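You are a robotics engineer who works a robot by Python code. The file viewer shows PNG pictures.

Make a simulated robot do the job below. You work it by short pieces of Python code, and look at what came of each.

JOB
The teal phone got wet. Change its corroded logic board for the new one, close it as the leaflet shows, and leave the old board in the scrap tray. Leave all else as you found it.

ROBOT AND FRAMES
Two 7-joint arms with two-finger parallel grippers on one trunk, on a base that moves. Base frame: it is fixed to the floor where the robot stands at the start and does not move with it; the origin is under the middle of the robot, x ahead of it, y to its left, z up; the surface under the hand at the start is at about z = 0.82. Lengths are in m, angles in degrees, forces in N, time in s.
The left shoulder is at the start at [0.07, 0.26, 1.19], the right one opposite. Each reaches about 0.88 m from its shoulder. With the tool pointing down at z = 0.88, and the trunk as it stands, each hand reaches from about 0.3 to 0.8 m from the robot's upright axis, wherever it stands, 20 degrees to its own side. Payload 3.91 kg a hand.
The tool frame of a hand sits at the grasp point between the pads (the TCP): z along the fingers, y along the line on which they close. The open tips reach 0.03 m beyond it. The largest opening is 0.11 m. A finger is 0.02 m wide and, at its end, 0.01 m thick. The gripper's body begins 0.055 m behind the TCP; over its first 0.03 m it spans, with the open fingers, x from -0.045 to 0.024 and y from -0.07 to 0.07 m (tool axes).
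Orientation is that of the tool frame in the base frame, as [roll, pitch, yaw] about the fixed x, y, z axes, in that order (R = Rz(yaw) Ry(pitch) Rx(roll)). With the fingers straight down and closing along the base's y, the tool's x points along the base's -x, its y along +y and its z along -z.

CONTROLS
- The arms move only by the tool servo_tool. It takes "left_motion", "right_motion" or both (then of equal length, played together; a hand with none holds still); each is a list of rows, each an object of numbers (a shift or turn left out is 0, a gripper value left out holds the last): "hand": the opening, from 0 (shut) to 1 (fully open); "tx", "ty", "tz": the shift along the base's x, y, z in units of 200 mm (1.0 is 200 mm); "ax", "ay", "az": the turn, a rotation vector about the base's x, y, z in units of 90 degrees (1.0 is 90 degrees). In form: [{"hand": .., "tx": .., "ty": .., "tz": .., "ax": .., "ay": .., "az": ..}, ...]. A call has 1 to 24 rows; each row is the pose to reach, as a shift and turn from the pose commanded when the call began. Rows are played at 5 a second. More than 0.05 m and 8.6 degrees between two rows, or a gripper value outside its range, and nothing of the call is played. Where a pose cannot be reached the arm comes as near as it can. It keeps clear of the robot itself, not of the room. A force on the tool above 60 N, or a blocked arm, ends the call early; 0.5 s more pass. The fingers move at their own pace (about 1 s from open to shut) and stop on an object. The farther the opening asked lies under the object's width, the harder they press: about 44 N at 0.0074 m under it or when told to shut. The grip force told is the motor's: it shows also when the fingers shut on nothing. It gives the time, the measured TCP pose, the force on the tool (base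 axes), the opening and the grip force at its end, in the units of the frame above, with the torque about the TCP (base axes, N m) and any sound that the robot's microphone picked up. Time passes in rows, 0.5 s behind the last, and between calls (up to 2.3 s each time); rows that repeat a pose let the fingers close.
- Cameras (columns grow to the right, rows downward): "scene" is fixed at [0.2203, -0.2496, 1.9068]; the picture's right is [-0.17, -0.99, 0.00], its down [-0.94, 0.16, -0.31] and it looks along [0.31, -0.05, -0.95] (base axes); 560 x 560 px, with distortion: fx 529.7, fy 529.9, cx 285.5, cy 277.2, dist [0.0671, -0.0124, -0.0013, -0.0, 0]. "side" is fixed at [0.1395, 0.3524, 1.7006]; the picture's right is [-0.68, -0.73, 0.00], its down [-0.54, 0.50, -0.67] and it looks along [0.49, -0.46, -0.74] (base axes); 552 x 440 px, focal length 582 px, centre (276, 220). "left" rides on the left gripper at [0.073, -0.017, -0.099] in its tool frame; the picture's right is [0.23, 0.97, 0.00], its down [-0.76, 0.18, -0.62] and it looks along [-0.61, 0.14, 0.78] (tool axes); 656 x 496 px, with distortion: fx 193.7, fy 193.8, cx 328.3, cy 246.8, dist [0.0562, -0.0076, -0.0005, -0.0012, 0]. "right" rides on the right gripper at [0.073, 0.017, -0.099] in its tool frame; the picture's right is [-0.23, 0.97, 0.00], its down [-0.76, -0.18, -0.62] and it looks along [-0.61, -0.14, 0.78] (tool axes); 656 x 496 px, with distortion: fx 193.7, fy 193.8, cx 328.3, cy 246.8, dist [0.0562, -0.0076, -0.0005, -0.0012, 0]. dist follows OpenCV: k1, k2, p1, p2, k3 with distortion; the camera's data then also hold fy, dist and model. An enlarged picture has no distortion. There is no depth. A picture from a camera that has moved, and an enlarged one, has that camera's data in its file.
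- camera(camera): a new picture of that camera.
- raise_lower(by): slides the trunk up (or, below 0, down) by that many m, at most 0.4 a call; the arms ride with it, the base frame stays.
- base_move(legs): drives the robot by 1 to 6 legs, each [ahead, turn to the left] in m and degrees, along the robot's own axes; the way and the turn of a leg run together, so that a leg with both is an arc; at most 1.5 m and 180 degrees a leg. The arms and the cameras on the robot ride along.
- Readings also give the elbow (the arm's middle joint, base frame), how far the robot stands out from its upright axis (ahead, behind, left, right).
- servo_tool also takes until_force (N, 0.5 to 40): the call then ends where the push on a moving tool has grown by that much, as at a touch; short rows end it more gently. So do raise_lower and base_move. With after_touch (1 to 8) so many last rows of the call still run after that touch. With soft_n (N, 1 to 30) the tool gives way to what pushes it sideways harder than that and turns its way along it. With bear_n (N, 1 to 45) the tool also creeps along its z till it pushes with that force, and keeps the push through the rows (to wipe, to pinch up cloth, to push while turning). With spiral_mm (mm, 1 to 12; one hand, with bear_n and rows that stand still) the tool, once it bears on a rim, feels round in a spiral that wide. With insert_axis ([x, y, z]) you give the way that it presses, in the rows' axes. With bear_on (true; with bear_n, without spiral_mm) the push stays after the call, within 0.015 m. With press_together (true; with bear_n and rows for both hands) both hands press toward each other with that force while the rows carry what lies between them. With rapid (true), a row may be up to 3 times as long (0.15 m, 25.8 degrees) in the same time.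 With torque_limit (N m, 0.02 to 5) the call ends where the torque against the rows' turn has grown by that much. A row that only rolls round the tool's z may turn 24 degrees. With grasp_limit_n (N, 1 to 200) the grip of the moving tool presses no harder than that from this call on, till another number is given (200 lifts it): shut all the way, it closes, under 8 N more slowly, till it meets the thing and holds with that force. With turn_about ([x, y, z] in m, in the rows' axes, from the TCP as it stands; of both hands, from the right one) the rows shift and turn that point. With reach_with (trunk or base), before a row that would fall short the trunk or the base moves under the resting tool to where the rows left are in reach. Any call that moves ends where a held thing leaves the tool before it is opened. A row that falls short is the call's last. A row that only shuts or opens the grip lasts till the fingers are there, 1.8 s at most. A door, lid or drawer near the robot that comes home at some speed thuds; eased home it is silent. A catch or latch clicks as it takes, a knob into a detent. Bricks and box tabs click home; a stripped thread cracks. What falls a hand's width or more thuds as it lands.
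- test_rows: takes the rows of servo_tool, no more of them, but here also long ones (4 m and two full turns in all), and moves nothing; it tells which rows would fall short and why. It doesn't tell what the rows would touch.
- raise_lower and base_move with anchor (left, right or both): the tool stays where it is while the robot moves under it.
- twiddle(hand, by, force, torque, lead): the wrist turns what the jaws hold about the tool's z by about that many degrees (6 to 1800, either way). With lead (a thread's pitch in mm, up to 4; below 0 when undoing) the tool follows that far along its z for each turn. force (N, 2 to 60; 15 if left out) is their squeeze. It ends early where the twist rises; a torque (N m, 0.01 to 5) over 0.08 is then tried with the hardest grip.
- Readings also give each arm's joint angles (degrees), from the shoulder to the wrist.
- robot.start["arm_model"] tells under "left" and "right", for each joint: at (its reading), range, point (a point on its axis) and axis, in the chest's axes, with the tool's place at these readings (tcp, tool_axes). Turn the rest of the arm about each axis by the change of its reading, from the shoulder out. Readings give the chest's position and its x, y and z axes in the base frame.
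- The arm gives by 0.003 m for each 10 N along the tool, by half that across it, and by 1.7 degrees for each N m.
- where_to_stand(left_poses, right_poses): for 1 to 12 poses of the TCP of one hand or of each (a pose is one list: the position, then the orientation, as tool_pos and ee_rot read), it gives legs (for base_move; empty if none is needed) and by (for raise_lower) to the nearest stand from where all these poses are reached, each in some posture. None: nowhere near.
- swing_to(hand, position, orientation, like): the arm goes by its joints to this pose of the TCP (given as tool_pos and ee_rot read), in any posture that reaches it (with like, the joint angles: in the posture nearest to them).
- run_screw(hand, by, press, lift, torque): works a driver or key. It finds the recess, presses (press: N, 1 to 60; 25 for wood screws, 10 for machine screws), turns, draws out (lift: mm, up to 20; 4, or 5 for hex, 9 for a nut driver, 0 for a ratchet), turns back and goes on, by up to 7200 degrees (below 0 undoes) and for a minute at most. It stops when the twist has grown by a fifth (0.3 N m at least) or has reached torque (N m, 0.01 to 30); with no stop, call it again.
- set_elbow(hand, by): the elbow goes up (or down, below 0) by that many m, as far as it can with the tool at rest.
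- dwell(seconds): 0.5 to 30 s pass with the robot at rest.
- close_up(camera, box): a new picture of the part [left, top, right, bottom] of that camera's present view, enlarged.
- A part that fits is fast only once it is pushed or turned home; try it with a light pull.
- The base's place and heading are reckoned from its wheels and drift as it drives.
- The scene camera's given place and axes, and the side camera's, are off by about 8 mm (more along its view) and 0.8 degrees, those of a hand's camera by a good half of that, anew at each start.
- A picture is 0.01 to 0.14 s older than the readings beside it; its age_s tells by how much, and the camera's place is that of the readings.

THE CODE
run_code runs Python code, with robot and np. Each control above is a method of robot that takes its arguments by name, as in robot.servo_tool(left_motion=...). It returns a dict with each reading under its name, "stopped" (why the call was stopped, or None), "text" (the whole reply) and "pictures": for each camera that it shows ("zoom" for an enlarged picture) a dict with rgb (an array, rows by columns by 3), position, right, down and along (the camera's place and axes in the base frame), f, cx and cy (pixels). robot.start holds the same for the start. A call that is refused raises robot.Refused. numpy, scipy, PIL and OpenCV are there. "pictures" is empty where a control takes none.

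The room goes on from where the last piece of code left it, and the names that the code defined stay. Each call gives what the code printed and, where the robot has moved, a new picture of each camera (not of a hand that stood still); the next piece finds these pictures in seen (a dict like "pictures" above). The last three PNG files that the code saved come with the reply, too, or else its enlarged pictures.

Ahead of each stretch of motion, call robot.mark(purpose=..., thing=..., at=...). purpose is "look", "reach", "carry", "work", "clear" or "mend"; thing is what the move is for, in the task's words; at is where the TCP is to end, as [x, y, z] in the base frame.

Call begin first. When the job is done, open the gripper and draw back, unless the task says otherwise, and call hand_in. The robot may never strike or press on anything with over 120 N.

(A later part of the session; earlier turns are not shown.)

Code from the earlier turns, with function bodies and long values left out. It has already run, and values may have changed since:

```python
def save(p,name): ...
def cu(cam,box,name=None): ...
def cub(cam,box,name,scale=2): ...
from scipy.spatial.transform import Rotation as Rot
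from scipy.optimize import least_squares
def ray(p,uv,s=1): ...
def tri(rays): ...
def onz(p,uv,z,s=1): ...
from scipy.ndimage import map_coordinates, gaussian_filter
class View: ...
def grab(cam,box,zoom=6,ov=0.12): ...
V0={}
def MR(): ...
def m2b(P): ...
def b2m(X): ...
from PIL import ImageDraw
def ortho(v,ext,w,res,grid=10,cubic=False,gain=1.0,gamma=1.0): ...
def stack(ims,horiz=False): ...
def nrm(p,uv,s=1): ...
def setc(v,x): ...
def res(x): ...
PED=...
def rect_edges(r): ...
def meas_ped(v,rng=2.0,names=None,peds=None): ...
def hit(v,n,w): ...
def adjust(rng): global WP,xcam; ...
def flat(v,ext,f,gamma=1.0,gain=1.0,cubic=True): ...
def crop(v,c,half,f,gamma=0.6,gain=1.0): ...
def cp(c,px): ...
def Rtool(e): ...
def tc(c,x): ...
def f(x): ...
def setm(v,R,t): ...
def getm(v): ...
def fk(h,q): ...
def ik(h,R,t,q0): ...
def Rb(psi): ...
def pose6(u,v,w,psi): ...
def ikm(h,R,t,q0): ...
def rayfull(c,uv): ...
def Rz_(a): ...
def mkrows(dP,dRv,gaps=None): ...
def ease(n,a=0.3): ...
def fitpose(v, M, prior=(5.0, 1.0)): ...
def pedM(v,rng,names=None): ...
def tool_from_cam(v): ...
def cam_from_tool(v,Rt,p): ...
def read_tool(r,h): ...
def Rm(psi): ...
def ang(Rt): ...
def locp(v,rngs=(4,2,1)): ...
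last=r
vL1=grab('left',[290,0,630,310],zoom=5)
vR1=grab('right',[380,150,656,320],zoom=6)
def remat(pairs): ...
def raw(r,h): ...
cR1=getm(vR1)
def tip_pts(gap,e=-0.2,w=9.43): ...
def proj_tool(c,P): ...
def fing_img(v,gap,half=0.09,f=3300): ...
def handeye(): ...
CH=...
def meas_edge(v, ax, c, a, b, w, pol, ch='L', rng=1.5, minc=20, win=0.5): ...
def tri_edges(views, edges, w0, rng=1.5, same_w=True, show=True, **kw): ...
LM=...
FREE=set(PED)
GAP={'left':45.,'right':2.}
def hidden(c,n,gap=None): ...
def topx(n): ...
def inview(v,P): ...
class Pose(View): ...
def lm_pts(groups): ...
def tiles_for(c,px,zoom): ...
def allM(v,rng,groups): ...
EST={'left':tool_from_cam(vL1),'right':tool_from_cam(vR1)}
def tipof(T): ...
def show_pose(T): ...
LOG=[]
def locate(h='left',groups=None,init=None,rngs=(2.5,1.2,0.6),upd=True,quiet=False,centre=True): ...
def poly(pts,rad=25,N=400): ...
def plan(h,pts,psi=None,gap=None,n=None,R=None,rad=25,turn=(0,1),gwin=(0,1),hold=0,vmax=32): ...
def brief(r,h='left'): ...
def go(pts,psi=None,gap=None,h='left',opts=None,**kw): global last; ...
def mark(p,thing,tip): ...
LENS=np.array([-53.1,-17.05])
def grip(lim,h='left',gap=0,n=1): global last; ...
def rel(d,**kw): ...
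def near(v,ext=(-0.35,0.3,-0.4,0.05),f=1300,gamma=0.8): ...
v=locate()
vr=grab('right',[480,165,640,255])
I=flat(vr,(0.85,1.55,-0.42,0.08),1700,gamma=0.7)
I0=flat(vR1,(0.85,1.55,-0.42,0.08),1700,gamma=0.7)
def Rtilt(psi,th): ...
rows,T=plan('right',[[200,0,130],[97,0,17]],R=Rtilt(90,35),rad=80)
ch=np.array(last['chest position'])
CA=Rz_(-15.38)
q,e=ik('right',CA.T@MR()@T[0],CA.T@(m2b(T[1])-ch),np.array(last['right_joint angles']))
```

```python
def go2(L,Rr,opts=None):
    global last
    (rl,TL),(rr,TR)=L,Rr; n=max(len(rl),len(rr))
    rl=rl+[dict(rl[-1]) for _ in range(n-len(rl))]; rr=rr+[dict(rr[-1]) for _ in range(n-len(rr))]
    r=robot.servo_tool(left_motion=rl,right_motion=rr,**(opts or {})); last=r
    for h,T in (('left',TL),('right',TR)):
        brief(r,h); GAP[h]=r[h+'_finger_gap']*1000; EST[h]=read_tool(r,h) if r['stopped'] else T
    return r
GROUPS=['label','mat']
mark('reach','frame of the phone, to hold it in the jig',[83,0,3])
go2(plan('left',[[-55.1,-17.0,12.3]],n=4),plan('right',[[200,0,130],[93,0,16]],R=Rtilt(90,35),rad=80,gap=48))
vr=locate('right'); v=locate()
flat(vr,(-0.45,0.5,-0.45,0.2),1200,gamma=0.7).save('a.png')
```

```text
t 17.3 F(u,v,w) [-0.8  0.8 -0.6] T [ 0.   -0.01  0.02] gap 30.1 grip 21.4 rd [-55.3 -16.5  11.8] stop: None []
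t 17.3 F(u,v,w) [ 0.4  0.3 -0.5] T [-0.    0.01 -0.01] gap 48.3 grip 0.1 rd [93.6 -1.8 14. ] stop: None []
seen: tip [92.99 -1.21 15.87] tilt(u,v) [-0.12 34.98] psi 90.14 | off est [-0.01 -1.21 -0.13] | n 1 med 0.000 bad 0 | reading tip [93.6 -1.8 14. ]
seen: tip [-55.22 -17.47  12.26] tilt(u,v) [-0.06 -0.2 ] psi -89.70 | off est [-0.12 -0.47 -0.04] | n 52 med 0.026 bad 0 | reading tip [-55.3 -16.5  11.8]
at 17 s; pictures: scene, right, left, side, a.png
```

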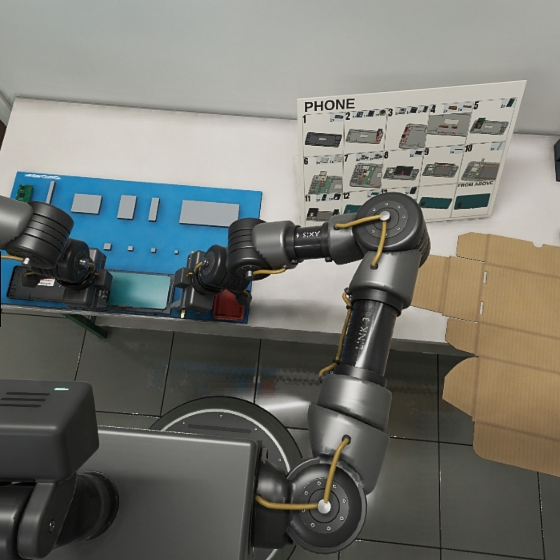

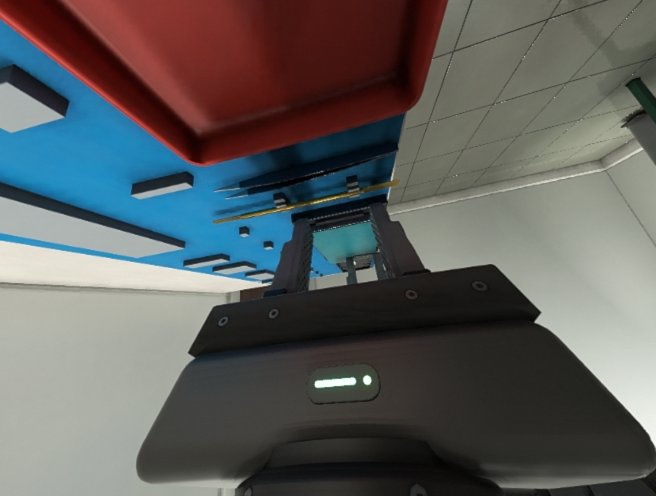

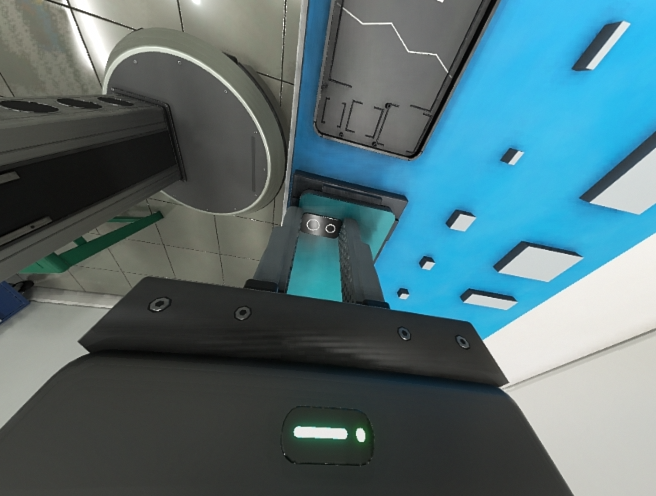

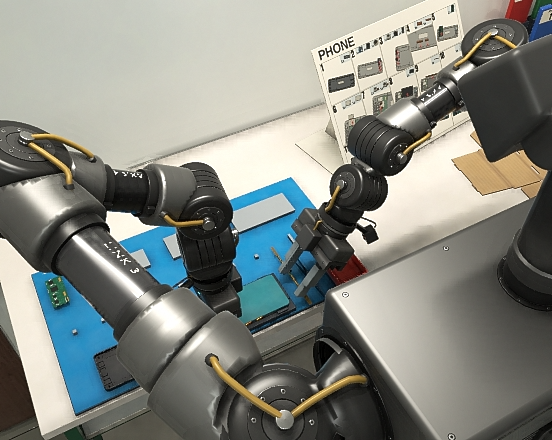

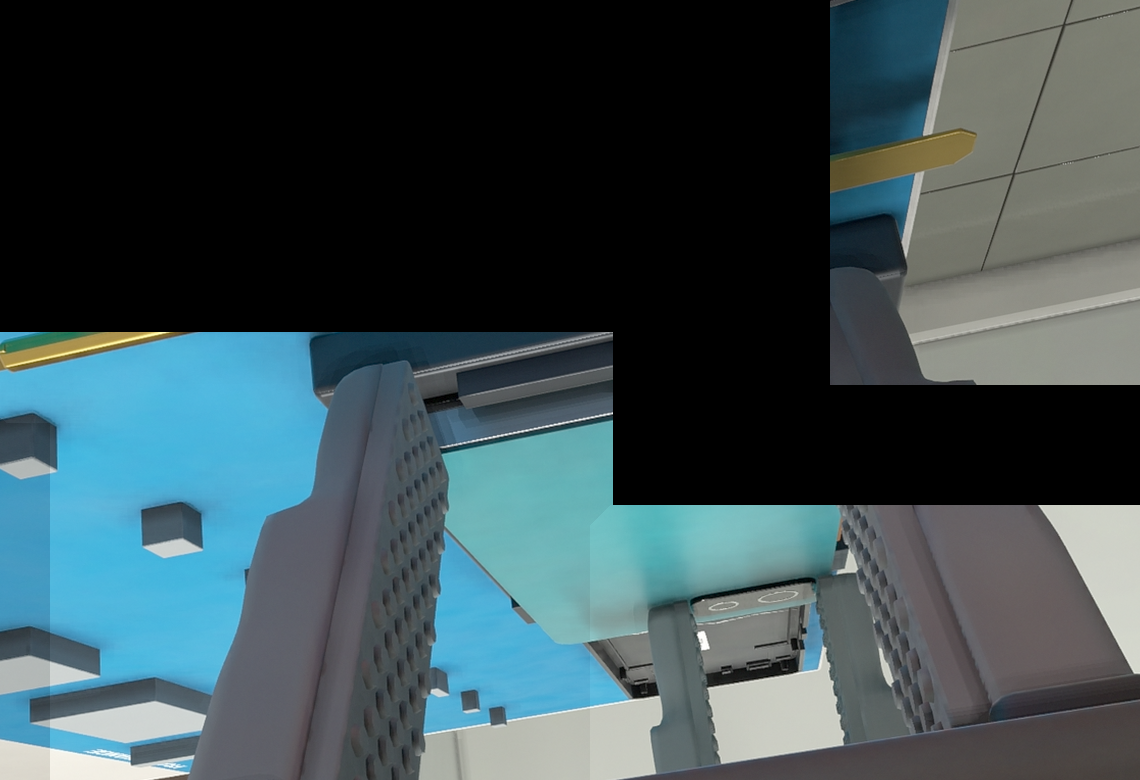

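```python
def seg(ax,c,a,b,w,pol,ch,kind=''):
    P0=np.zeros(3);P1=np.zeros(3);P0[ax]=P1[ax]=c;P0[1-ax]=a;P1[1-ax]=b;P0[2]=P1[2]=w;d=np.zeros(3);d[ax]=pol
    return (P0,P1,d,ch,kind)
def ped_segs(names):
    S=[]
    for k in names:
        for ax,c,sg,a,b in rect_edges(PED[k]):
            L=b-a; ns=1 if L<14.5 else (2 if L<50 else 3); m=min(0.22*L,2); E=np.linspace(a+m,b-m,ns+1)
            S+=[seg(ax,c,E[j],E[j+1],0,-sg,'R','ped') for j in range(ns)]
    return S
def meas_seg(v,S,rng,minc=15,winpx=3.0):
    P0,P1,d,ch,kind=S; mid=(P0+P1)/2; c=(m2b(mid)-v.t)@v.R
    if c[2]<0.02: return None
    z=c[2]*1000; n=v.norm(m2b(np.array([P0,P1,mid,mid+d*0.1]))); t=n[1]-n[0]; t/=np.linalg.norm(t); nn=np.array([-t[1],t[0]])
    if (n[3]-n[2])@nn<0: nn=-nn
    if v.cam in GAP and hidden(v.cam,n[:3]).any(): return None
    fs=[p['f'] for p in v.tiles if 0<n[2][0]*p['f']+p['cx']<p['rgb'].shape[1] and 0<n[2][1]*p['f']+p['cy']<p['rgb'].shape[0]]
    if not fs: return None
    f=max(fs); st_=0.25; k=int(winpx/st_); m=int(rng/z*f/st_)+k+2; ds=np.arange(-m,m+1)*st_/f
    N=n[0]+(n[1]-n[0])*np.linspace(0,1,11)[:,None]; im=v.samp(N[:,None]+ds[None,:,None]*nn)
    if np.isnan(im).any(): return None
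    A=CH[ch](im); R=A.mean(0); g=gaussian_filter(np.gradient(R),3); gg=g.copy()
    if kind=='ped':
        pr=im.mean(0); hi=np.roll(pr,-k,0); gg[(hi[:,0]<70)|(abs(hi[:,2]-hi[:,0])>0.25*hi[:,0])]=-1
    i=k+int(np.argmax(gg[k:-k]))
    if i<=k or i>=len(ds)-k-1 or gg[i]<=0 or g[i-1]>g[i] or g[i+1]>g[i]: return None
    lo,hi=R[i-k],R[i+k]
    if hi-lo<(35 if kind=='ped' else minc) or (A[:,i+k]-A[:,i-k]).min()<0.35*(hi-lo): return None
    e=ds[i]+st_/f*0.5*(g[i-1]-g[i+1])/(g[i-1]-2*g[i]+g[i+1])
    return (n[0]+n[1])/2+e*nn,e*z,z/f
def lineres(R,t,N,P0,P1):
    a=(P0-t)@R; b=(P1-t)@R; l=np.cross(a,b); l/=np.linalg.norm(l[:,:2],axis=1)[:,None]
    return ((l[:,:2]*N).sum(1)+l[:,2])*(a[:,2]+b[:,2])/2
def fitsegs(v,segs,rng,prior=(3.,0.5),about=None):
    M=[(s,meas_seg(v,s,rng)) for s in segs]; M=[(s,m) for s,m in M if m]
    if len(M)<3: return np.array([9.]),M
    N=np.array([m[0] for s,m in M]);P0=np.array([s[0] for s,m in M]);P1=np.array([s[1] for s,m in M]); sg=np.array([np.hypot(0.2*m[2],0.1 if s[4]=='mat' else 0.035) for s,m in M])
    R0,t0=getm(v)
    def f(x): return np.r_[lineres(Rot.from_rotvec(np.radians(x[3:])).as_matrix()@R0,t0+x[:3],N,P0,P1)/sg,x[:3]/prior[0],x[3:]/prior[1]]
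    s=least_squares(f,np.zeros(6),loss='soft_l1'); s=least_squares(f,s.x,loss='cauchy',f_scale=1.5+rng*2); x=s.x
    setm(v,Rot.from_rotvec(np.radians(x[3:])).as_matrix()@R0,t0+x[:3]); v.cov=np.linalg.inv(s.jac.T@s.jac)
    return s.fun[:-6]*sg,M
def allsegs(groups=None): return ped_segs(FREE)+[seg(*e,kind=g) for g in (GROUPS if groups is None else groups) for e in LM[g]]
def locate(h='left',groups=None,init=None,rngs=(2.5,1.2,0.5),upd=True,quiet=False,centre=True,v=None):
    T=init or EST[h]; segs=allsegs(groups)
    if v is None:
        q=Pose(h); cam_from_tool(q,*T); P=np.array([(s[0]+s[1])/2 for s in segs]); ok,px=inview(q,P); ok&=np.linalg.norm(P[:,:2]-T[1][:2],axis=1)<(260 if h=='left' else 450)
        tiles=tiles_for(h,px[ok],3.5 if h=='left' else 5)
        if centre:
            c=topx(proj_tool(h,[0,0,30]))[0]; tiles+=grab(h,[c[0]-54,c[1]-41,c[0]+55,c[1]+41]).tiles[:1]
        v=View(h,tiles)
    cam_from_tool(v,*T)
    for g in rngs: e,M=fitsegs(v,segs,g)
    Tn=tool_from_cam(v); v.T=Tn
    sd=0
    if hasattr(v,'cov'):
        a=tipof(Tn)-getm(v)[1]; J=np.c_[np.eye(3),-np.radians(1)*np.array([[0,-a[2],a[1]],[a[2],0,-a[0]],[-a[1],a[0],0]])]; sd=np.sqrt(np.diag(J@v.cov@J.T)).max()
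    if not quiet: print(h,'seen:',show_pose(Tn),'| off est',np.round(tipof(Tn)-tipof(T),2),'| n',len(M),'med %.3f'%np.median(abs(e)),'bad',int((abs(e)>0.25).sum()),'sd %.2f'%sd,'| rd',np.round(tipof(read_tool(last,h)),1))
    if upd: EST[h]=Tn; LOG.append((h,getm(v),raw(last,h)))
    return v
v=locate(v=v)
vr=locate('right',init=read_tool(last,'right'),rngs=(3,2,1,0.5))
def overlay(v,ext,f,lines,gamma=0.7,flip=False):
    I=flat(v,ext,f,gamma=gamma); d=ImageDraw.Draw(I)
    for L in lines:
        n=(v.norm(m2b(np.array(L,float)))-[ext[0],ext[2]])*f; d.line([tuple(p) for p in n],fill=(255,0,0))
    return I.rotate(180) if flip else I
def rect(u0,u1,v0,v1,w): return [[u0,v0,w],[u1,v0,w],[u1,v1,w],[u0,v1,w],[u0,v0,w]]
overlay(vr,(-0.6,0.4,-0.3,0.2),1300,[rect(*PED[k],0) for k in PED]+[rect(77.5,81.7,-22,22,5.7),rect(-77.4,74.6,-36.4,35.6,11.87)],flip=True).save('a.png')
```

```text
left seen: tip [-55.22 -17.44  12.25] tilt(u,v) [-0.06 -0.19] psi -89.71 | off est [-0.    0.03 -0.01] | n 48 med 0.024 bad 0 sd 0.07 | rd [-55.3 -16.5  11.8]
right seen: tip [94.97 -1.   14.77] tilt(u,v) [-0.21 34.8 ] psi 90.06 | off est [1.4  0.85 0.73] | n 46 med 0.039 bad 0 sd 0.07 | rd [93.6 -1.8 14. ]
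at 17 s; pictures: a.png
```

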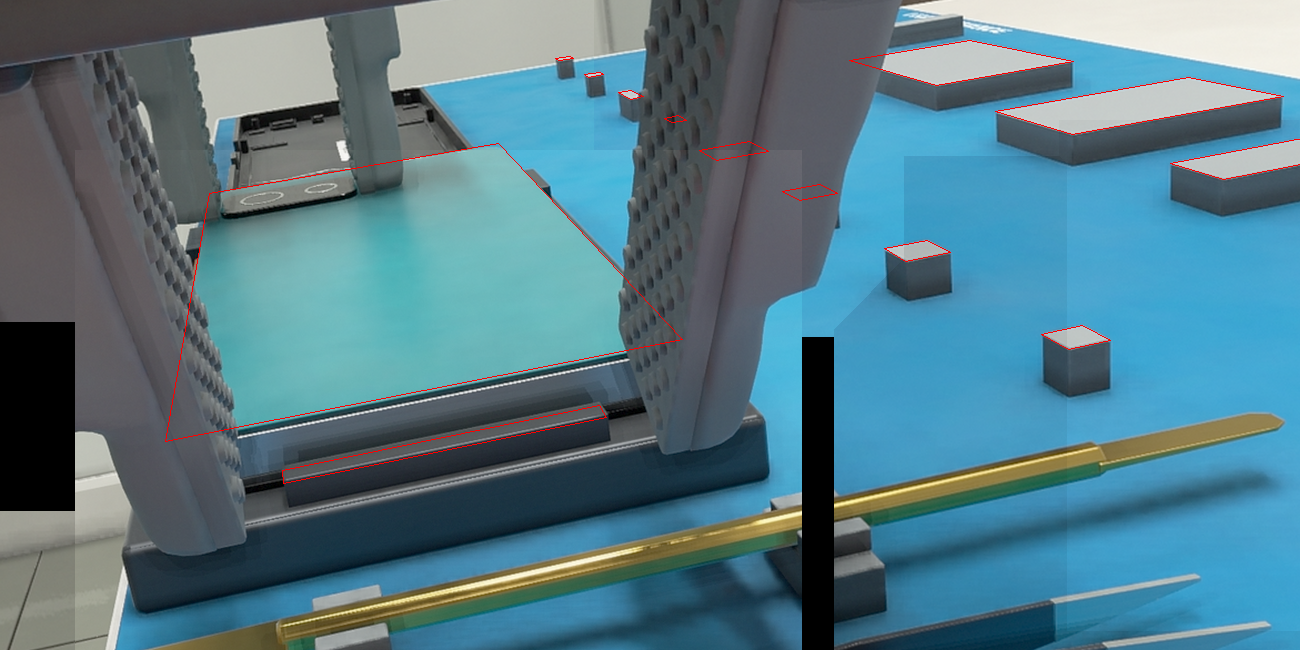

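```python
mark('work','frame of the phone, to hold it in the jig',[82.5,0,3])
go([[87.5,0,3.3],[81.5,0,3.3]],h='right',R=Rtilt(90,35),rad=4,n=8,opts=dict(until_force=4))
vr=locate('right')
overlay(vr,(-0.3,0.35,-0.35,0.0),1900,[],flip=True).save('a.png')
```

```text
t 19.5 F(u,v,w) [-0.3  0.7 -0.2] T [-0.01 -0.01  0.04] gap 48.3 grip 0.0 rd [83.1  1.5  1.4] stop: stopped in row 8 (right hand): the force on the tool changed by as much as was asked; the commanded pose now lies on the row's line, as far along as the tool got ["stopped in row 8 (right hand): the force on the tool changed by as much as was asked; the commanded pose now lies on the row's line, as far along as the tool got"]
right seen: tip [83.99  0.39  2.86] tilt(u,v) [ 0.14 35.31] psi 90.36 | off est [ 0.87 -1.07  1.44] | n 42 med 0.060 bad 0 sd 0.15 | rd [83.1  1.5  1.4]
at 19 s; pictures: scene, right, side, a.png
```

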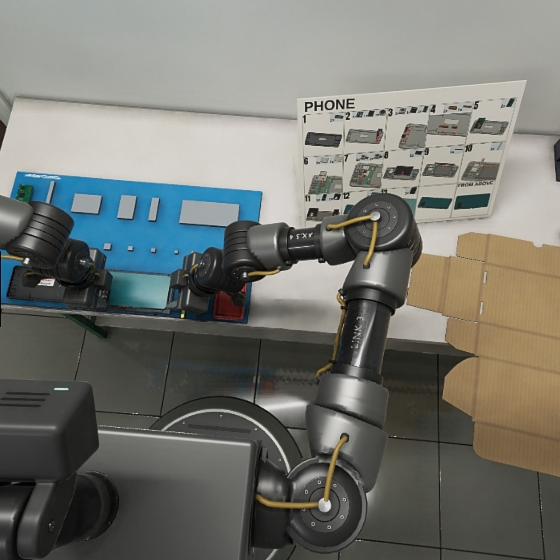

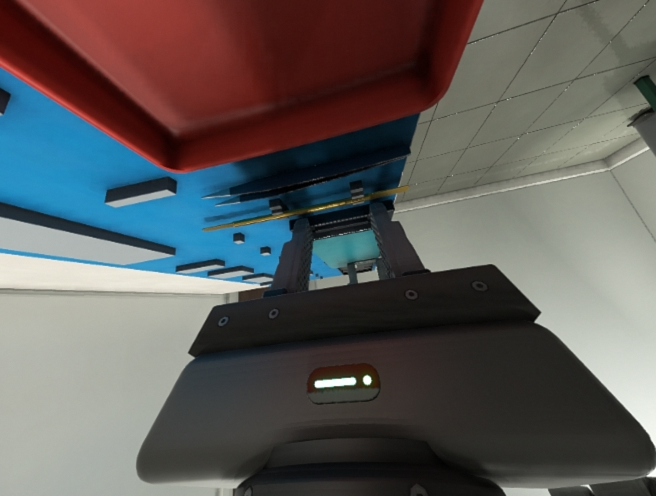

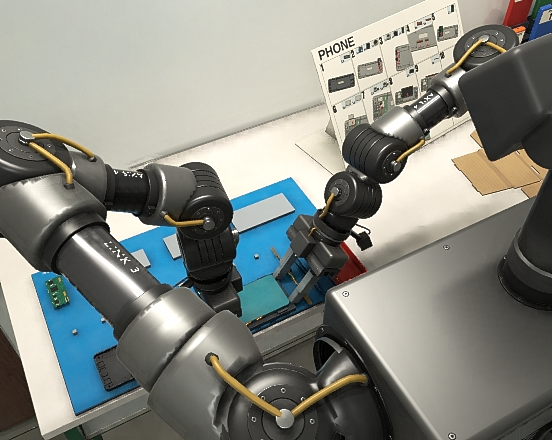

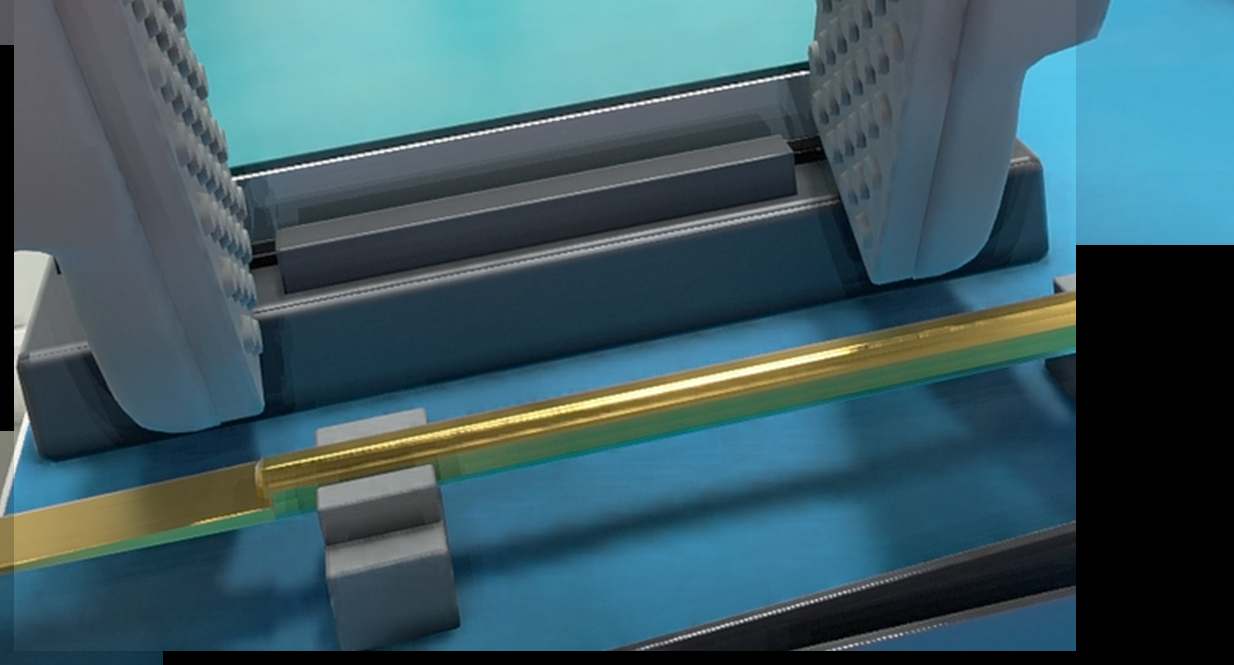

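```python
rowsA,TA=plan('right',[[84.4,0,4.7]],R=Rtilt(90,28),n=3)
def chain(h,steps):
    # several plans played as one call
    T0=EST[h]; g0=GAP[h]; Ts=[];G=[]
    for kw in steps:
        kw=dict(kw); pts=kw.pop('pts'); R0,p0=EST[h]; rows,T=plan(h,pts,**kw)
        for r_ in rows:
            Ts.append((Rot.from_rotvec(MR().T@np.array([r_['ax'],r_['ay'],r_['az']])*np.pi/2).as_matrix()@R0,p0+MR().T@np.array([r_['tx'],r_['ty'],r_['tz']])*200)); G.append(r_['hand']*110 if 'hand' in r_ else None)
        EST[h]=T
        if kw.get('gap') is not None: GAP[h]=kw['gap']
    EST[h]=T0; GAP[h]=g0
    return mkrows([MR()@(t[1]-T0[1])/1000 for t in Ts],[MR()@Rot.from_matrix(t[0]@T0[0].T).as_rotvec() for t in Ts],G),Ts[-1]
def play(h,P,**opts):
    global last
    rows,T=P; r=robot.servo_tool(**{h+'_motion':rows},**opts); last=r; brief(r,h); GAP[h]=r[h+'_finger_gap']*1000
    EST[h]=read_tool(r,h) if r['stopped'] else T
    return r
play('right',chain('right',[dict(pts=[[84.4,0,4.7]],R=Rtilt(90,28),n=3),dict(pts=[[82.8,0,4.6],[79.3,0,3.3]],n=4,rad=0.5,hold=2)]))
CMD_R=EST['right']; brief(last,'left')
vr=locate('right',init=read_tool(last,'right'),rngs=(3,2,1,0.5)); v=locate()
overlay(vr,(-0.3,0.35,-0.35,0.15),1500,[],flip=True).save('a.png')
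```

```text
t 21.3 F(u,v,w) [9.  0.7 0.5] T [ 0.   -0.21  0.05] gap 48.3 grip 0.0 rd [83.   0.7  2.7] stop: None []
t 21.3 F(u,v,w) [-0.1 -0.  -0.7] T [0.03 0.02 0.  ] gap 30.1 grip 21.1 rd [-56.2 -17.1  12.5] stop: None []
right seen: tip [84.39  0.55  4.03] tilt(u,v) [ 0.08 27.43] psi 89.98 | off est [ 1.39 -0.14  1.37] | n 38 med 0.054 bad 0 sd 0.13 | rd [83.   0.7  2.7]
left seen: tip [-54.5  -17.41  12.38] tilt(u,v) [-0.09 -0.12] psi -89.77 | off est [0.72 0.02 0.13] | n 48 med 0.020 bad 0 sd 0.06 | rd [-56.2 -17.1  12.5]
at 21 s; pictures: scene, right, side, a.png
```

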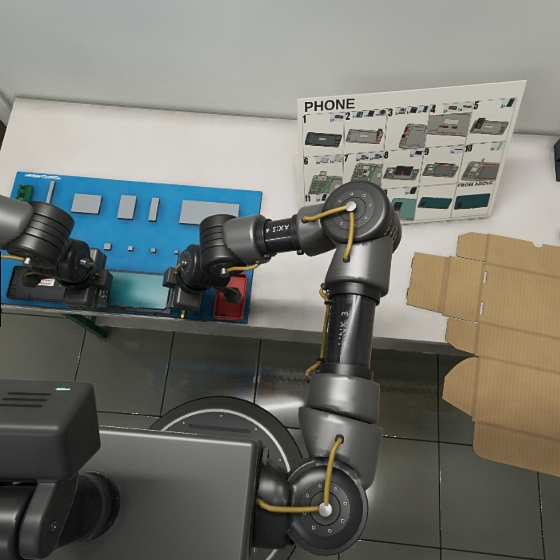

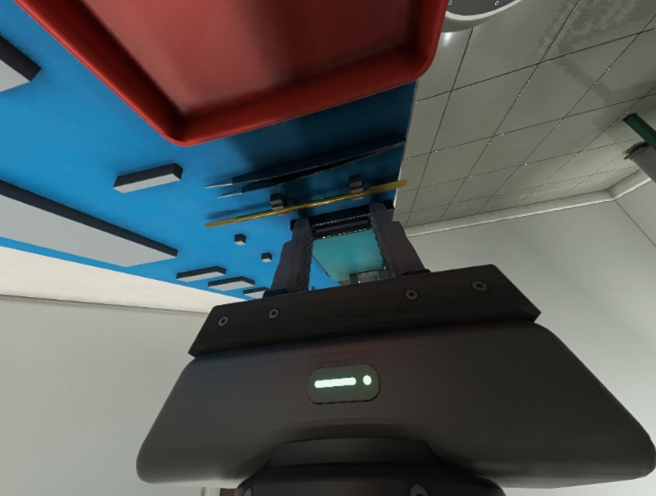

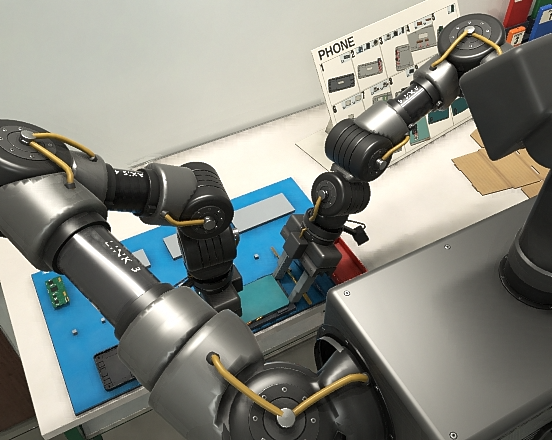

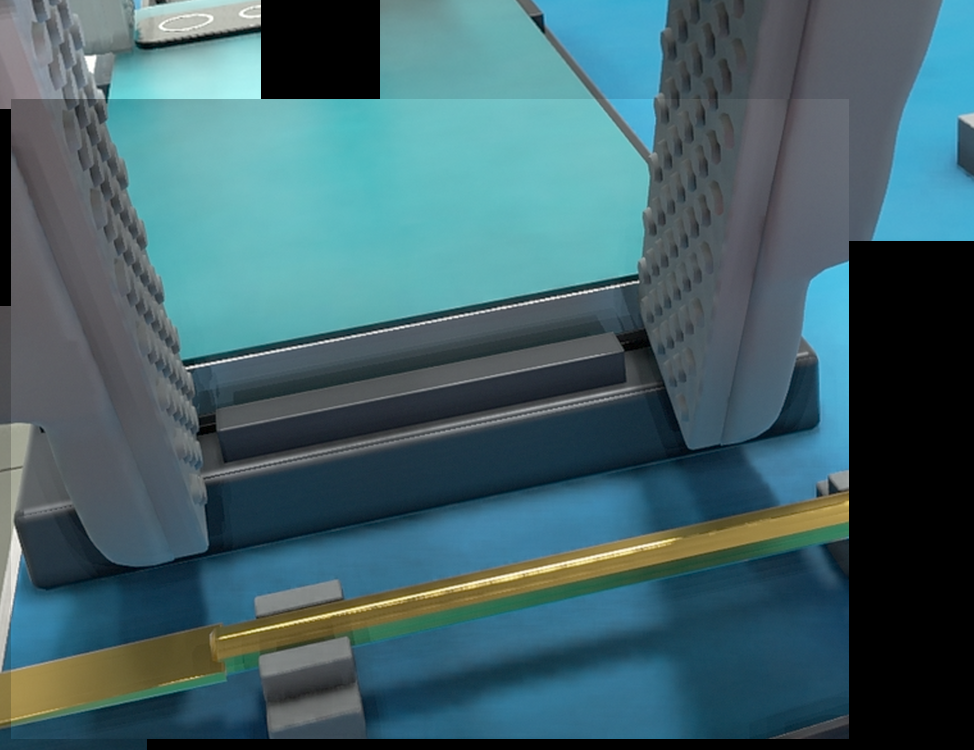

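```python
def xf(x,P):
    P=np.asarray(P,float); return P@Rz_(x[2]).T+[x[0],x[1],0 if len(x)<4 else x[3]]
def fitbody(views,segs,x0=(0,0,0,0),rngs=(2,1,0.5),freew=False,show=True):
    x=np.array(x0,float)
    for g in rngs:
        M=[]
        for vi,v in enumerate(views):
            for j,s in enumerate(segs):
                m=meas_seg(v,(xf(x,s[0]),xf(x,s[1]),s[2],s[3],s[4]),g)
                if m: M.append((vi,j,m))
        cm=[getm(v) for v in views]
        def f(y): return np.r_[[lineres(*cm[vi],m[0][None],xf(y,segs[j][0])[None],xf(y,segs[j][1])[None])[0]/0.06 for vi,j,m in M],(y-x0)/[3,3,2,2 if freew else 1e-3]]
        s=least_squares(f,x,loss='soft_l1'); x=s.x
    if show: print('body',np.round(x,2),'sd',np.round(np.sqrt(np.diag(np.linalg.inv(s.jac.T@s.jac))),2),'n',len(M),'res',[(vi,j,round(float(e*0.06),2)) for (vi,j,m),e in zip(M,s.fun) if abs(e)>2.5])
    return x
COV=[seg(*e) for e in LM['cover']]
def more(v,box,zoom=5):
    w=grab(v.cam,box,zoom); v.tiles=v.tiles+w.tiles; return v
more(v,[270,150,420,290]); more(vr,[290,190,410,290])
fitbody([v],COV); fitbody([vr],COV); fitbody([v,vr],COV,freew=True)
stack([ortho(v,(-90,-60,-45,45),5.8,9,grid=2,gamma=0.6,cubic=True),ortho(vL1,(-90,-60,-45,45),5.8,9,grid=2,gamma=0.6,cubic=True)],True).save('a.png')
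```

```text
body [-0.37 -0.22  0.16 -0.  ] sd [0.56 1.7  1.62 0.  ] n 2 res []
body [-0.57 -0.24  0.02  0.  ] sd [0.14 0.07 0.18 0.  ] n 5 res []
body [-0.41 -0.27  0.14  0.08] sd [0.06 0.07 0.1  0.04] n 7 res []
at 21 s; pictures: a.png
```

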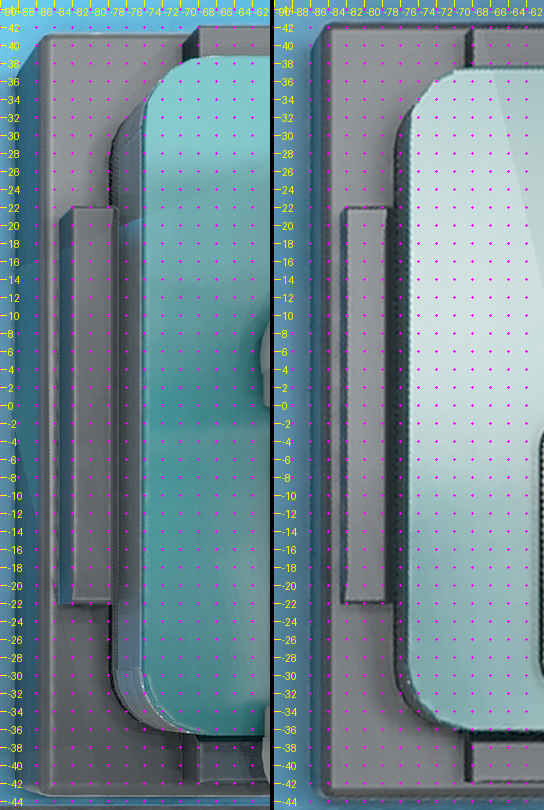

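```python
def relrows(h,d,n=3,hold=0,**opts):
    global last
    s=ease(n); rows=mkrows(s[:,None]*(MR()@np.array(d,float)/1000),np.zeros((n,3))); rows+=[dict(rows[-1]) for _ in range(hold)]
    r=robot.servo_tool(**{h+'_motion':rows},**opts); last=r; brief(r,h); return r
relrows('right',[-5.5,0,-1.5],n=3)
mark('work','lens cover',[-54.3,-17.3,16])
relrows('left',[0,0,3.5],n=5,hold=2); brief(last,'right')
EST['left']=(EST['left'][0],EST['left'][1]+[0,0,2]); v=locate(); vr=locate('right')
stack([near(v,f=1100),overlay(vr,(-0.1,0.3,-0.1,0.2),1700,[],flip=True)],True).save('a.png')
```

```text
t 22.2 F(u,v,w) [22.1  0.3  4.6] T [-0.09 -0.45  0.1 ] gap 48.3 grip 0.0 rd [83.1  0.7  1.7] stop: None []
t 23.5 F(u,v,w) [-0.5 -0.1 -0.1] T [ 0.02 -0.01  0.03] gap 13.3 grip 0.1 rd [-57.  -17.8  13.6] stop: stopped in row 5 (left hand): the held thing left the tool; the commanded pose is now the measured one ['stopped in row 5 (left hand): the held thing left the tool; the commanded pose is now the measured one']
t 23.5 F(u,v,w) [6.6 0.6 0.5] T [-0.05 -0.14 -0.01] gap 48.0 grip 0.0 rd [83.3  0.7  1.7] stop: stopped in row 5 (left hand): the held thing left the tool; the commanded pose is now the measured one ['stopped in row 5 (left hand): the held thing left the tool; the commanded pose is now the measured one']
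left seen: tip [-54.84 -17.41  14.05] tilt(u,v) [ 0.18 -0.25] psi -89.69 | off est [-0.34  0.01 -0.33] | n 48 med 0.023 bad 1 sd 0.07 | rd [-57.  -17.8  13.6]
right seen: tip [84.6  0.5  2.5] tilt(u,v) [-0.01 26.37] psi 89.99 | off est [ 0.21 -0.05 -1.53] | n 39 med 0.057 bad 0 sd 0.08 | rd [83.3  0.7  1.7]
at 24 s; pictures: scene, left, side, a.png
```

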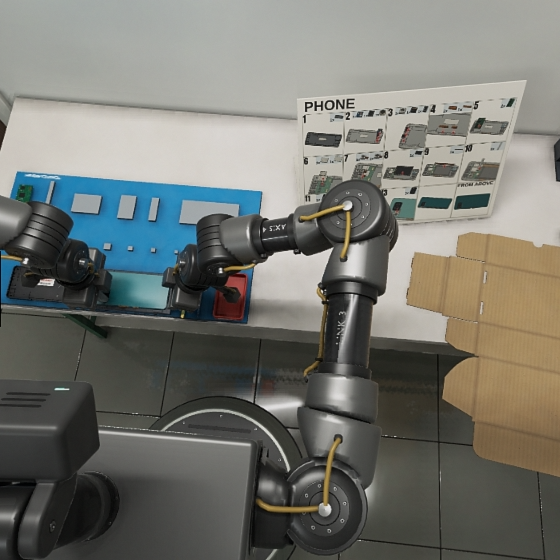

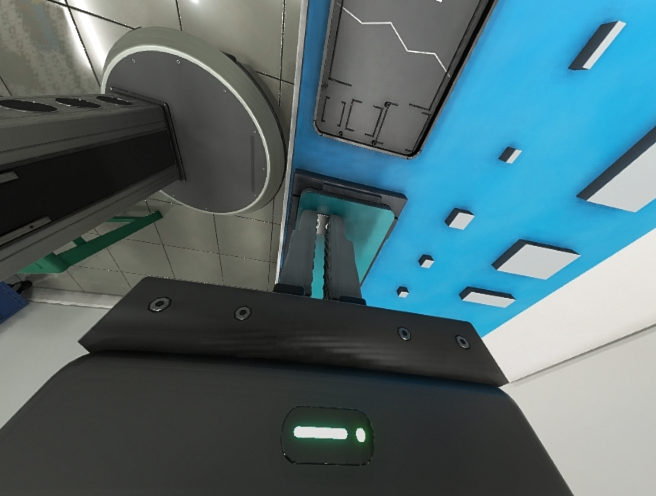

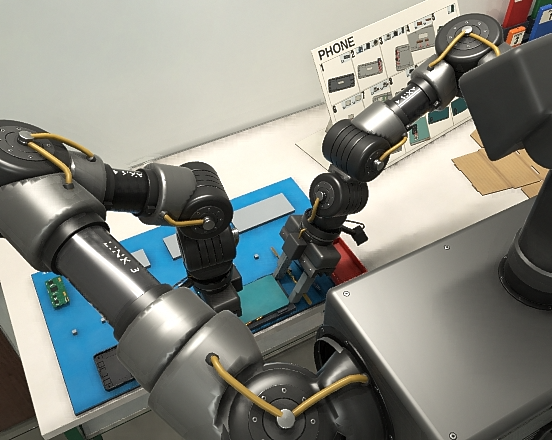

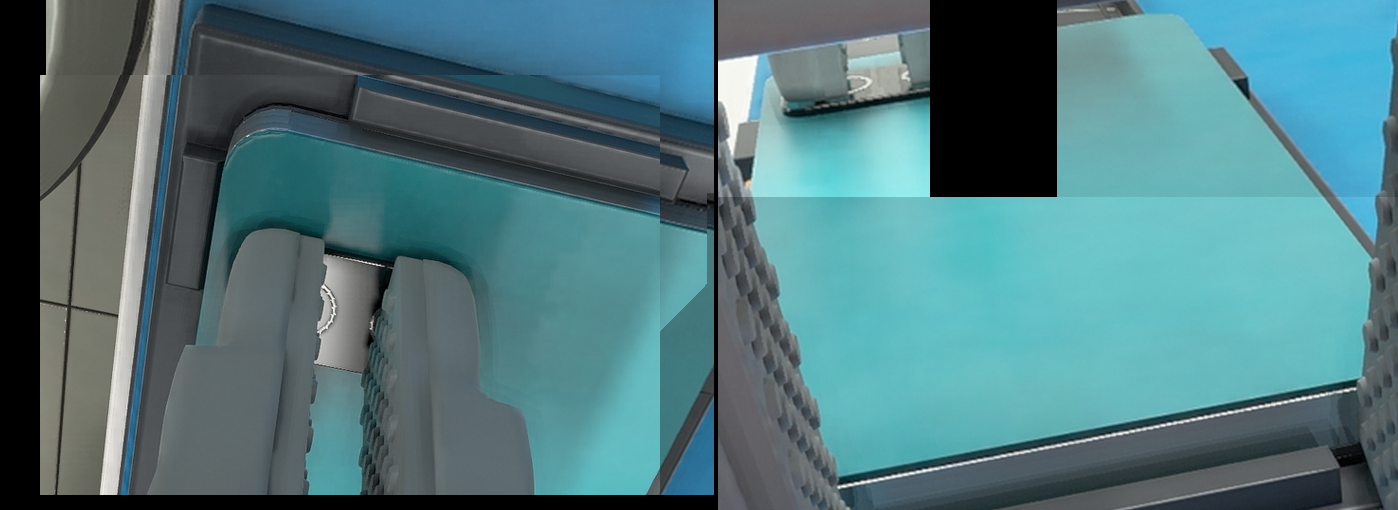

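```python
mark('mend','lens cover',[-53.6,-17.3,12])
PH=fitbody([more(v,[270,150,420,290]),vr],COV)
L=chain('left',[dict(pts=[[-53.6,-17.3,14.6]],psi=-90,gap=35,n=2,hold=1),dict(pts=[[-53.6,-17.3,11.5]],psi=-90,gap=35,n=3,hold=2)])
Rr=chain('right',[dict(pts=[[85.5,0,4.8]],R=Rtilt(90,27),n=3),dict(pts=[[76,0,4.8]],n=4,hold=1)])
go2(L,Rr)
grip(20); brief(last,'right')
EST['left']=(EST['left'][0],EST['left'][1]+[0,0,0.6]); v=locate(); vr=locate('right',init=vr.T)
more(vr,[320,230,400,290],6)
stack([near(v,f=1100),overlay(vr,(0.0,0.3,0.0,0.2),2300,[],flip=True)],True).save('a.png')
```

```text
body [-0.38 -0.25  0.12  0.  ] sd [0.07 0.07 0.1  0.  ] n 5 res []
t 26.4 F(u,v,w) [1.9 0.8 1.3] T [ 0.06 -0.02 -0.03] gap 35.1 grip 0.1 rd [-55.3 -17.7  11.3] stop: None []
t 26.4 F(u,v,w) [19.2 -1.3  0.1] T [-0.03 -0.43  0.05] gap 48.2 grip 0.1 rd [81.1  1.   2.4] stop: None []
t 27.2 F(u,v,w) [-0.2  3.1  2.3] T [ 0.08 -0.01  0.  ] gap 30.2 grip 17.5 rd [-54.2 -16.9  12.1] stop: None []
t 27.2 F(u,v,w) [19.  -1.8 -0.1] T [-0.07 -0.43  0.03] gap 48.2 grip 0.0 rd [81.1  1.   2.4] stop: None []
left seen: tip [-52.76 -17.41  12.21] tilt(u,v) [0.17 0.15] psi -89.75 | off est [ 0.84 -0.11  0.11] | n 47 med 0.018 bad 0 sd 0.06 | rd [-54.2 -16.9  12.1]
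right seen: tip [84.37  0.86  3.16] tilt(u,v) [-0.26 25.87] psi 89.95 | off est [-0.23  0.36  0.66] | n 39 med 0.053 bad 0 sd 0.08 | rd [81.1  1.   2.4]
at 27 s; pictures: scene, left, side, a.png
```

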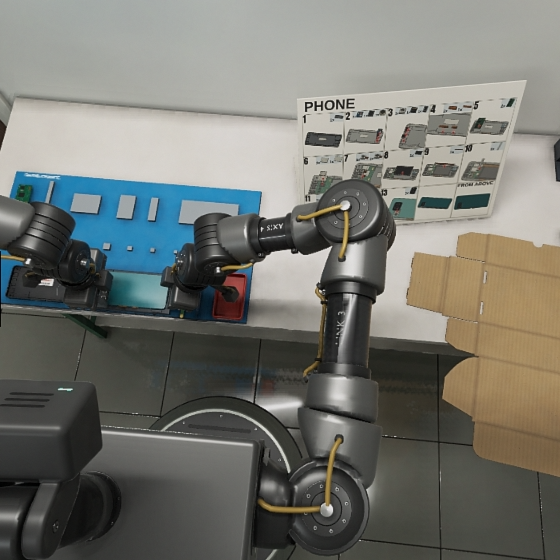

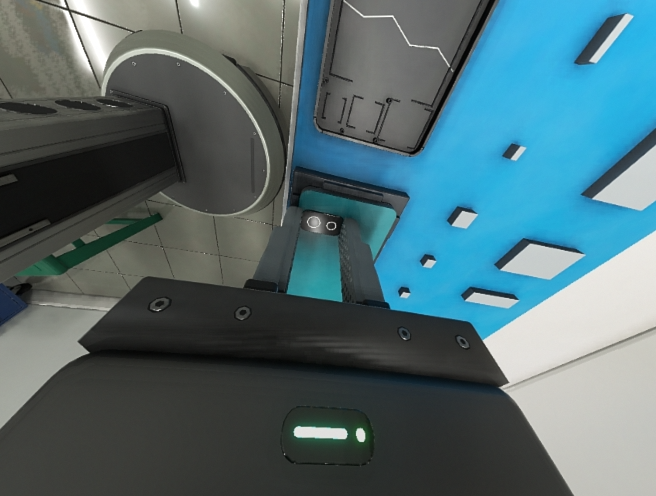

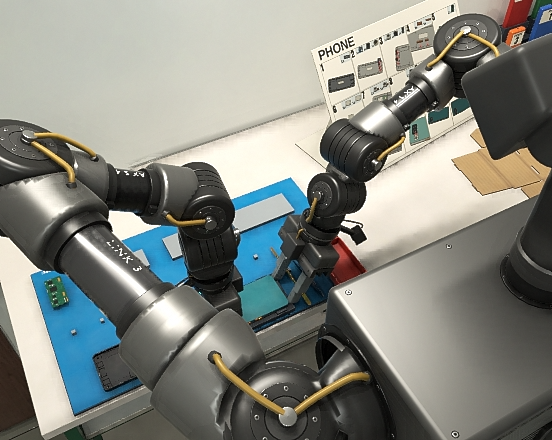

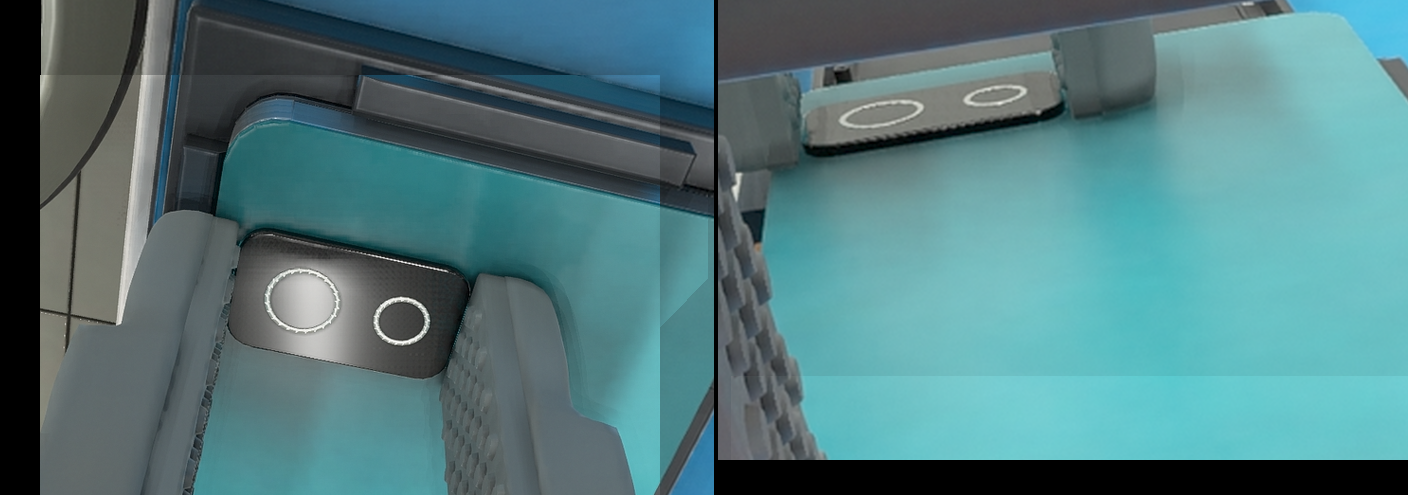

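```python
mark('work','lens cover',[-53,-17.3,16])
relrows('left',[0,0.5,1.6],n=2,hold=2); brief(last,'right')
v=locate(); more(v,[270,150,420,290]); fitbody([v],COV,x0=PH,freew=True)
near(v,f=1100).save('a.png')
```

```text
t 28.1 F(u,v,w) [ 0.6  1.3 -1. ] T [ 0.03 -0.01  0.01] gap 30.1 grip 16.1 rd [-54.5 -16.8  12.3] stop: None []
t 28.1 F(u,v,w) [17.9 -0.7 -0.3] T [-0.06 -0.4   0.07] gap 48.2 grip 0.1 rd [80.7  1.   2.4] stop: None []
left seen: tip [-52.71 -17.37  12.39] tilt(u,v) [0.07 0.2 ] psi -89.73 | off est [0.05 0.04 0.19] | n 47 med 0.023 bad 0 sd 0.07 | rd [-54.5 -16.8  12.3]
body [-0.53 -0.23  0.11 -0.02] sd [0.78 1.84 1.67 1.86] n 2 res []
at 28 s; pictures: scene, side, a.png
```

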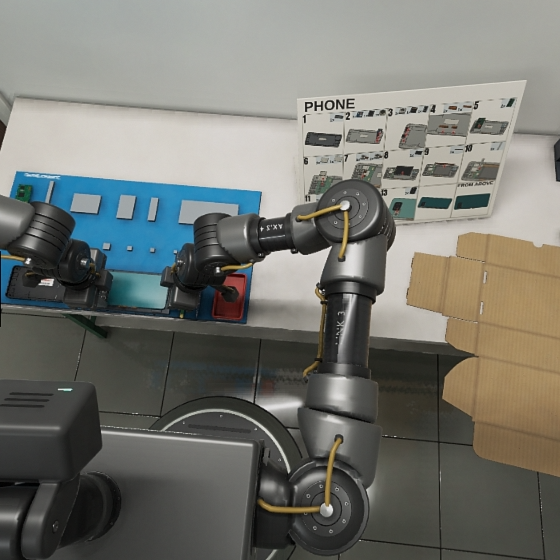

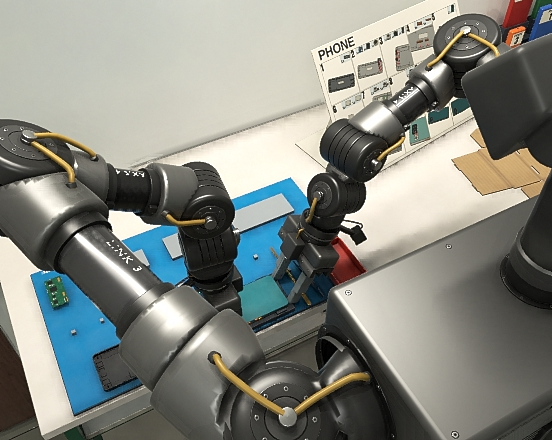

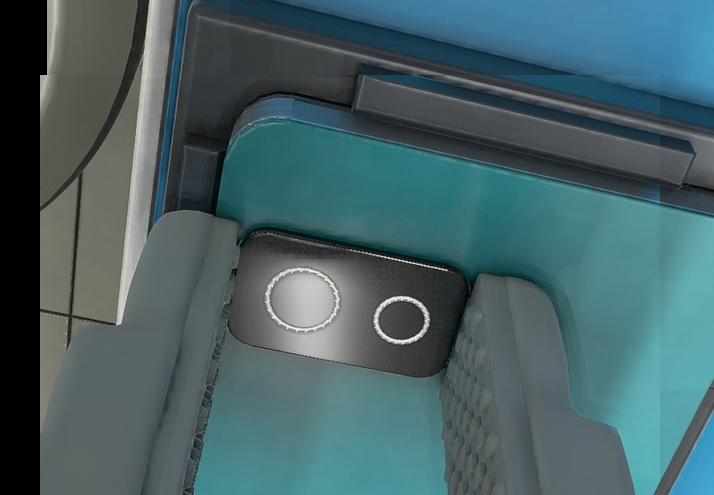

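```python
def ringpos(v,c,r,w,ch='L'):
    # centre of a bright ring in the plane w
    c=np.array(c,float)
    for it in range(3):
        a=np.radians(np.arange(0,360,10)); rs=np.linspace(r-1.3,r+1.3,53); P=np.stack([c[0]+np.cos(a)[:,None]*rs,c[1]+np.sin(a)[:,None]*rs,np.full((36,53),w)],-1)
        A=np.nan_to_num(CH[ch](v.samp(v.norm(m2b(P))))); A=gaussian_filter(A,(0,3))-gaussian_filter(A,(0,14)); rr=rs[A.argmax(1)]
        s=least_squares(lambda x:x[0]*np.cos(a)+x[1]*np.sin(a)+x[2]-rr,[0,0,r],loss='soft_l1',f_scale=0.1); c=c+s.x[:2]
    return c
print(ringpos(v,(-53.5,-9.8),3.7,13.65))
for i in range(3):
    r=relrows('left',[0,0,1.2],n=1,hold=2)
    v=locate(); print('ring',ringpos(v,(-53.5,-9.8),3.7,13.65))
    if r['stopped'] or tipof(v.T)[2]>12.75: break
near(v,f=1100).save('a.png')
```

```text
[-53.6738  -9.8877]
t 29.2 F(u,v,w) [ 0.3 -0.1  1.4] T [ 0.01 -0.02 -0.02] gap 14.6 grip 0.1 rd [-57.4 -17.   13.4] stop: stopped in row 3 (left hand): the held thing left the tool; the commanded pose is now the measured one ['stopped in row 3 (left hand): the held thing left the tool; the commanded pose is now the measured one']
left seen: tip [-54.69 -17.93  13.85] tilt(u,v) [0.02 0.3 ] psi -89.77 | off est [-1.98 -0.56  1.45] | n 49 med 0.037 bad 1 sd 0.07 | rd [-57.4 -17.   13.4]
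ring [-52.5527 -10.6423]
at 30 s; pictures: scene, left, side, a.png
```

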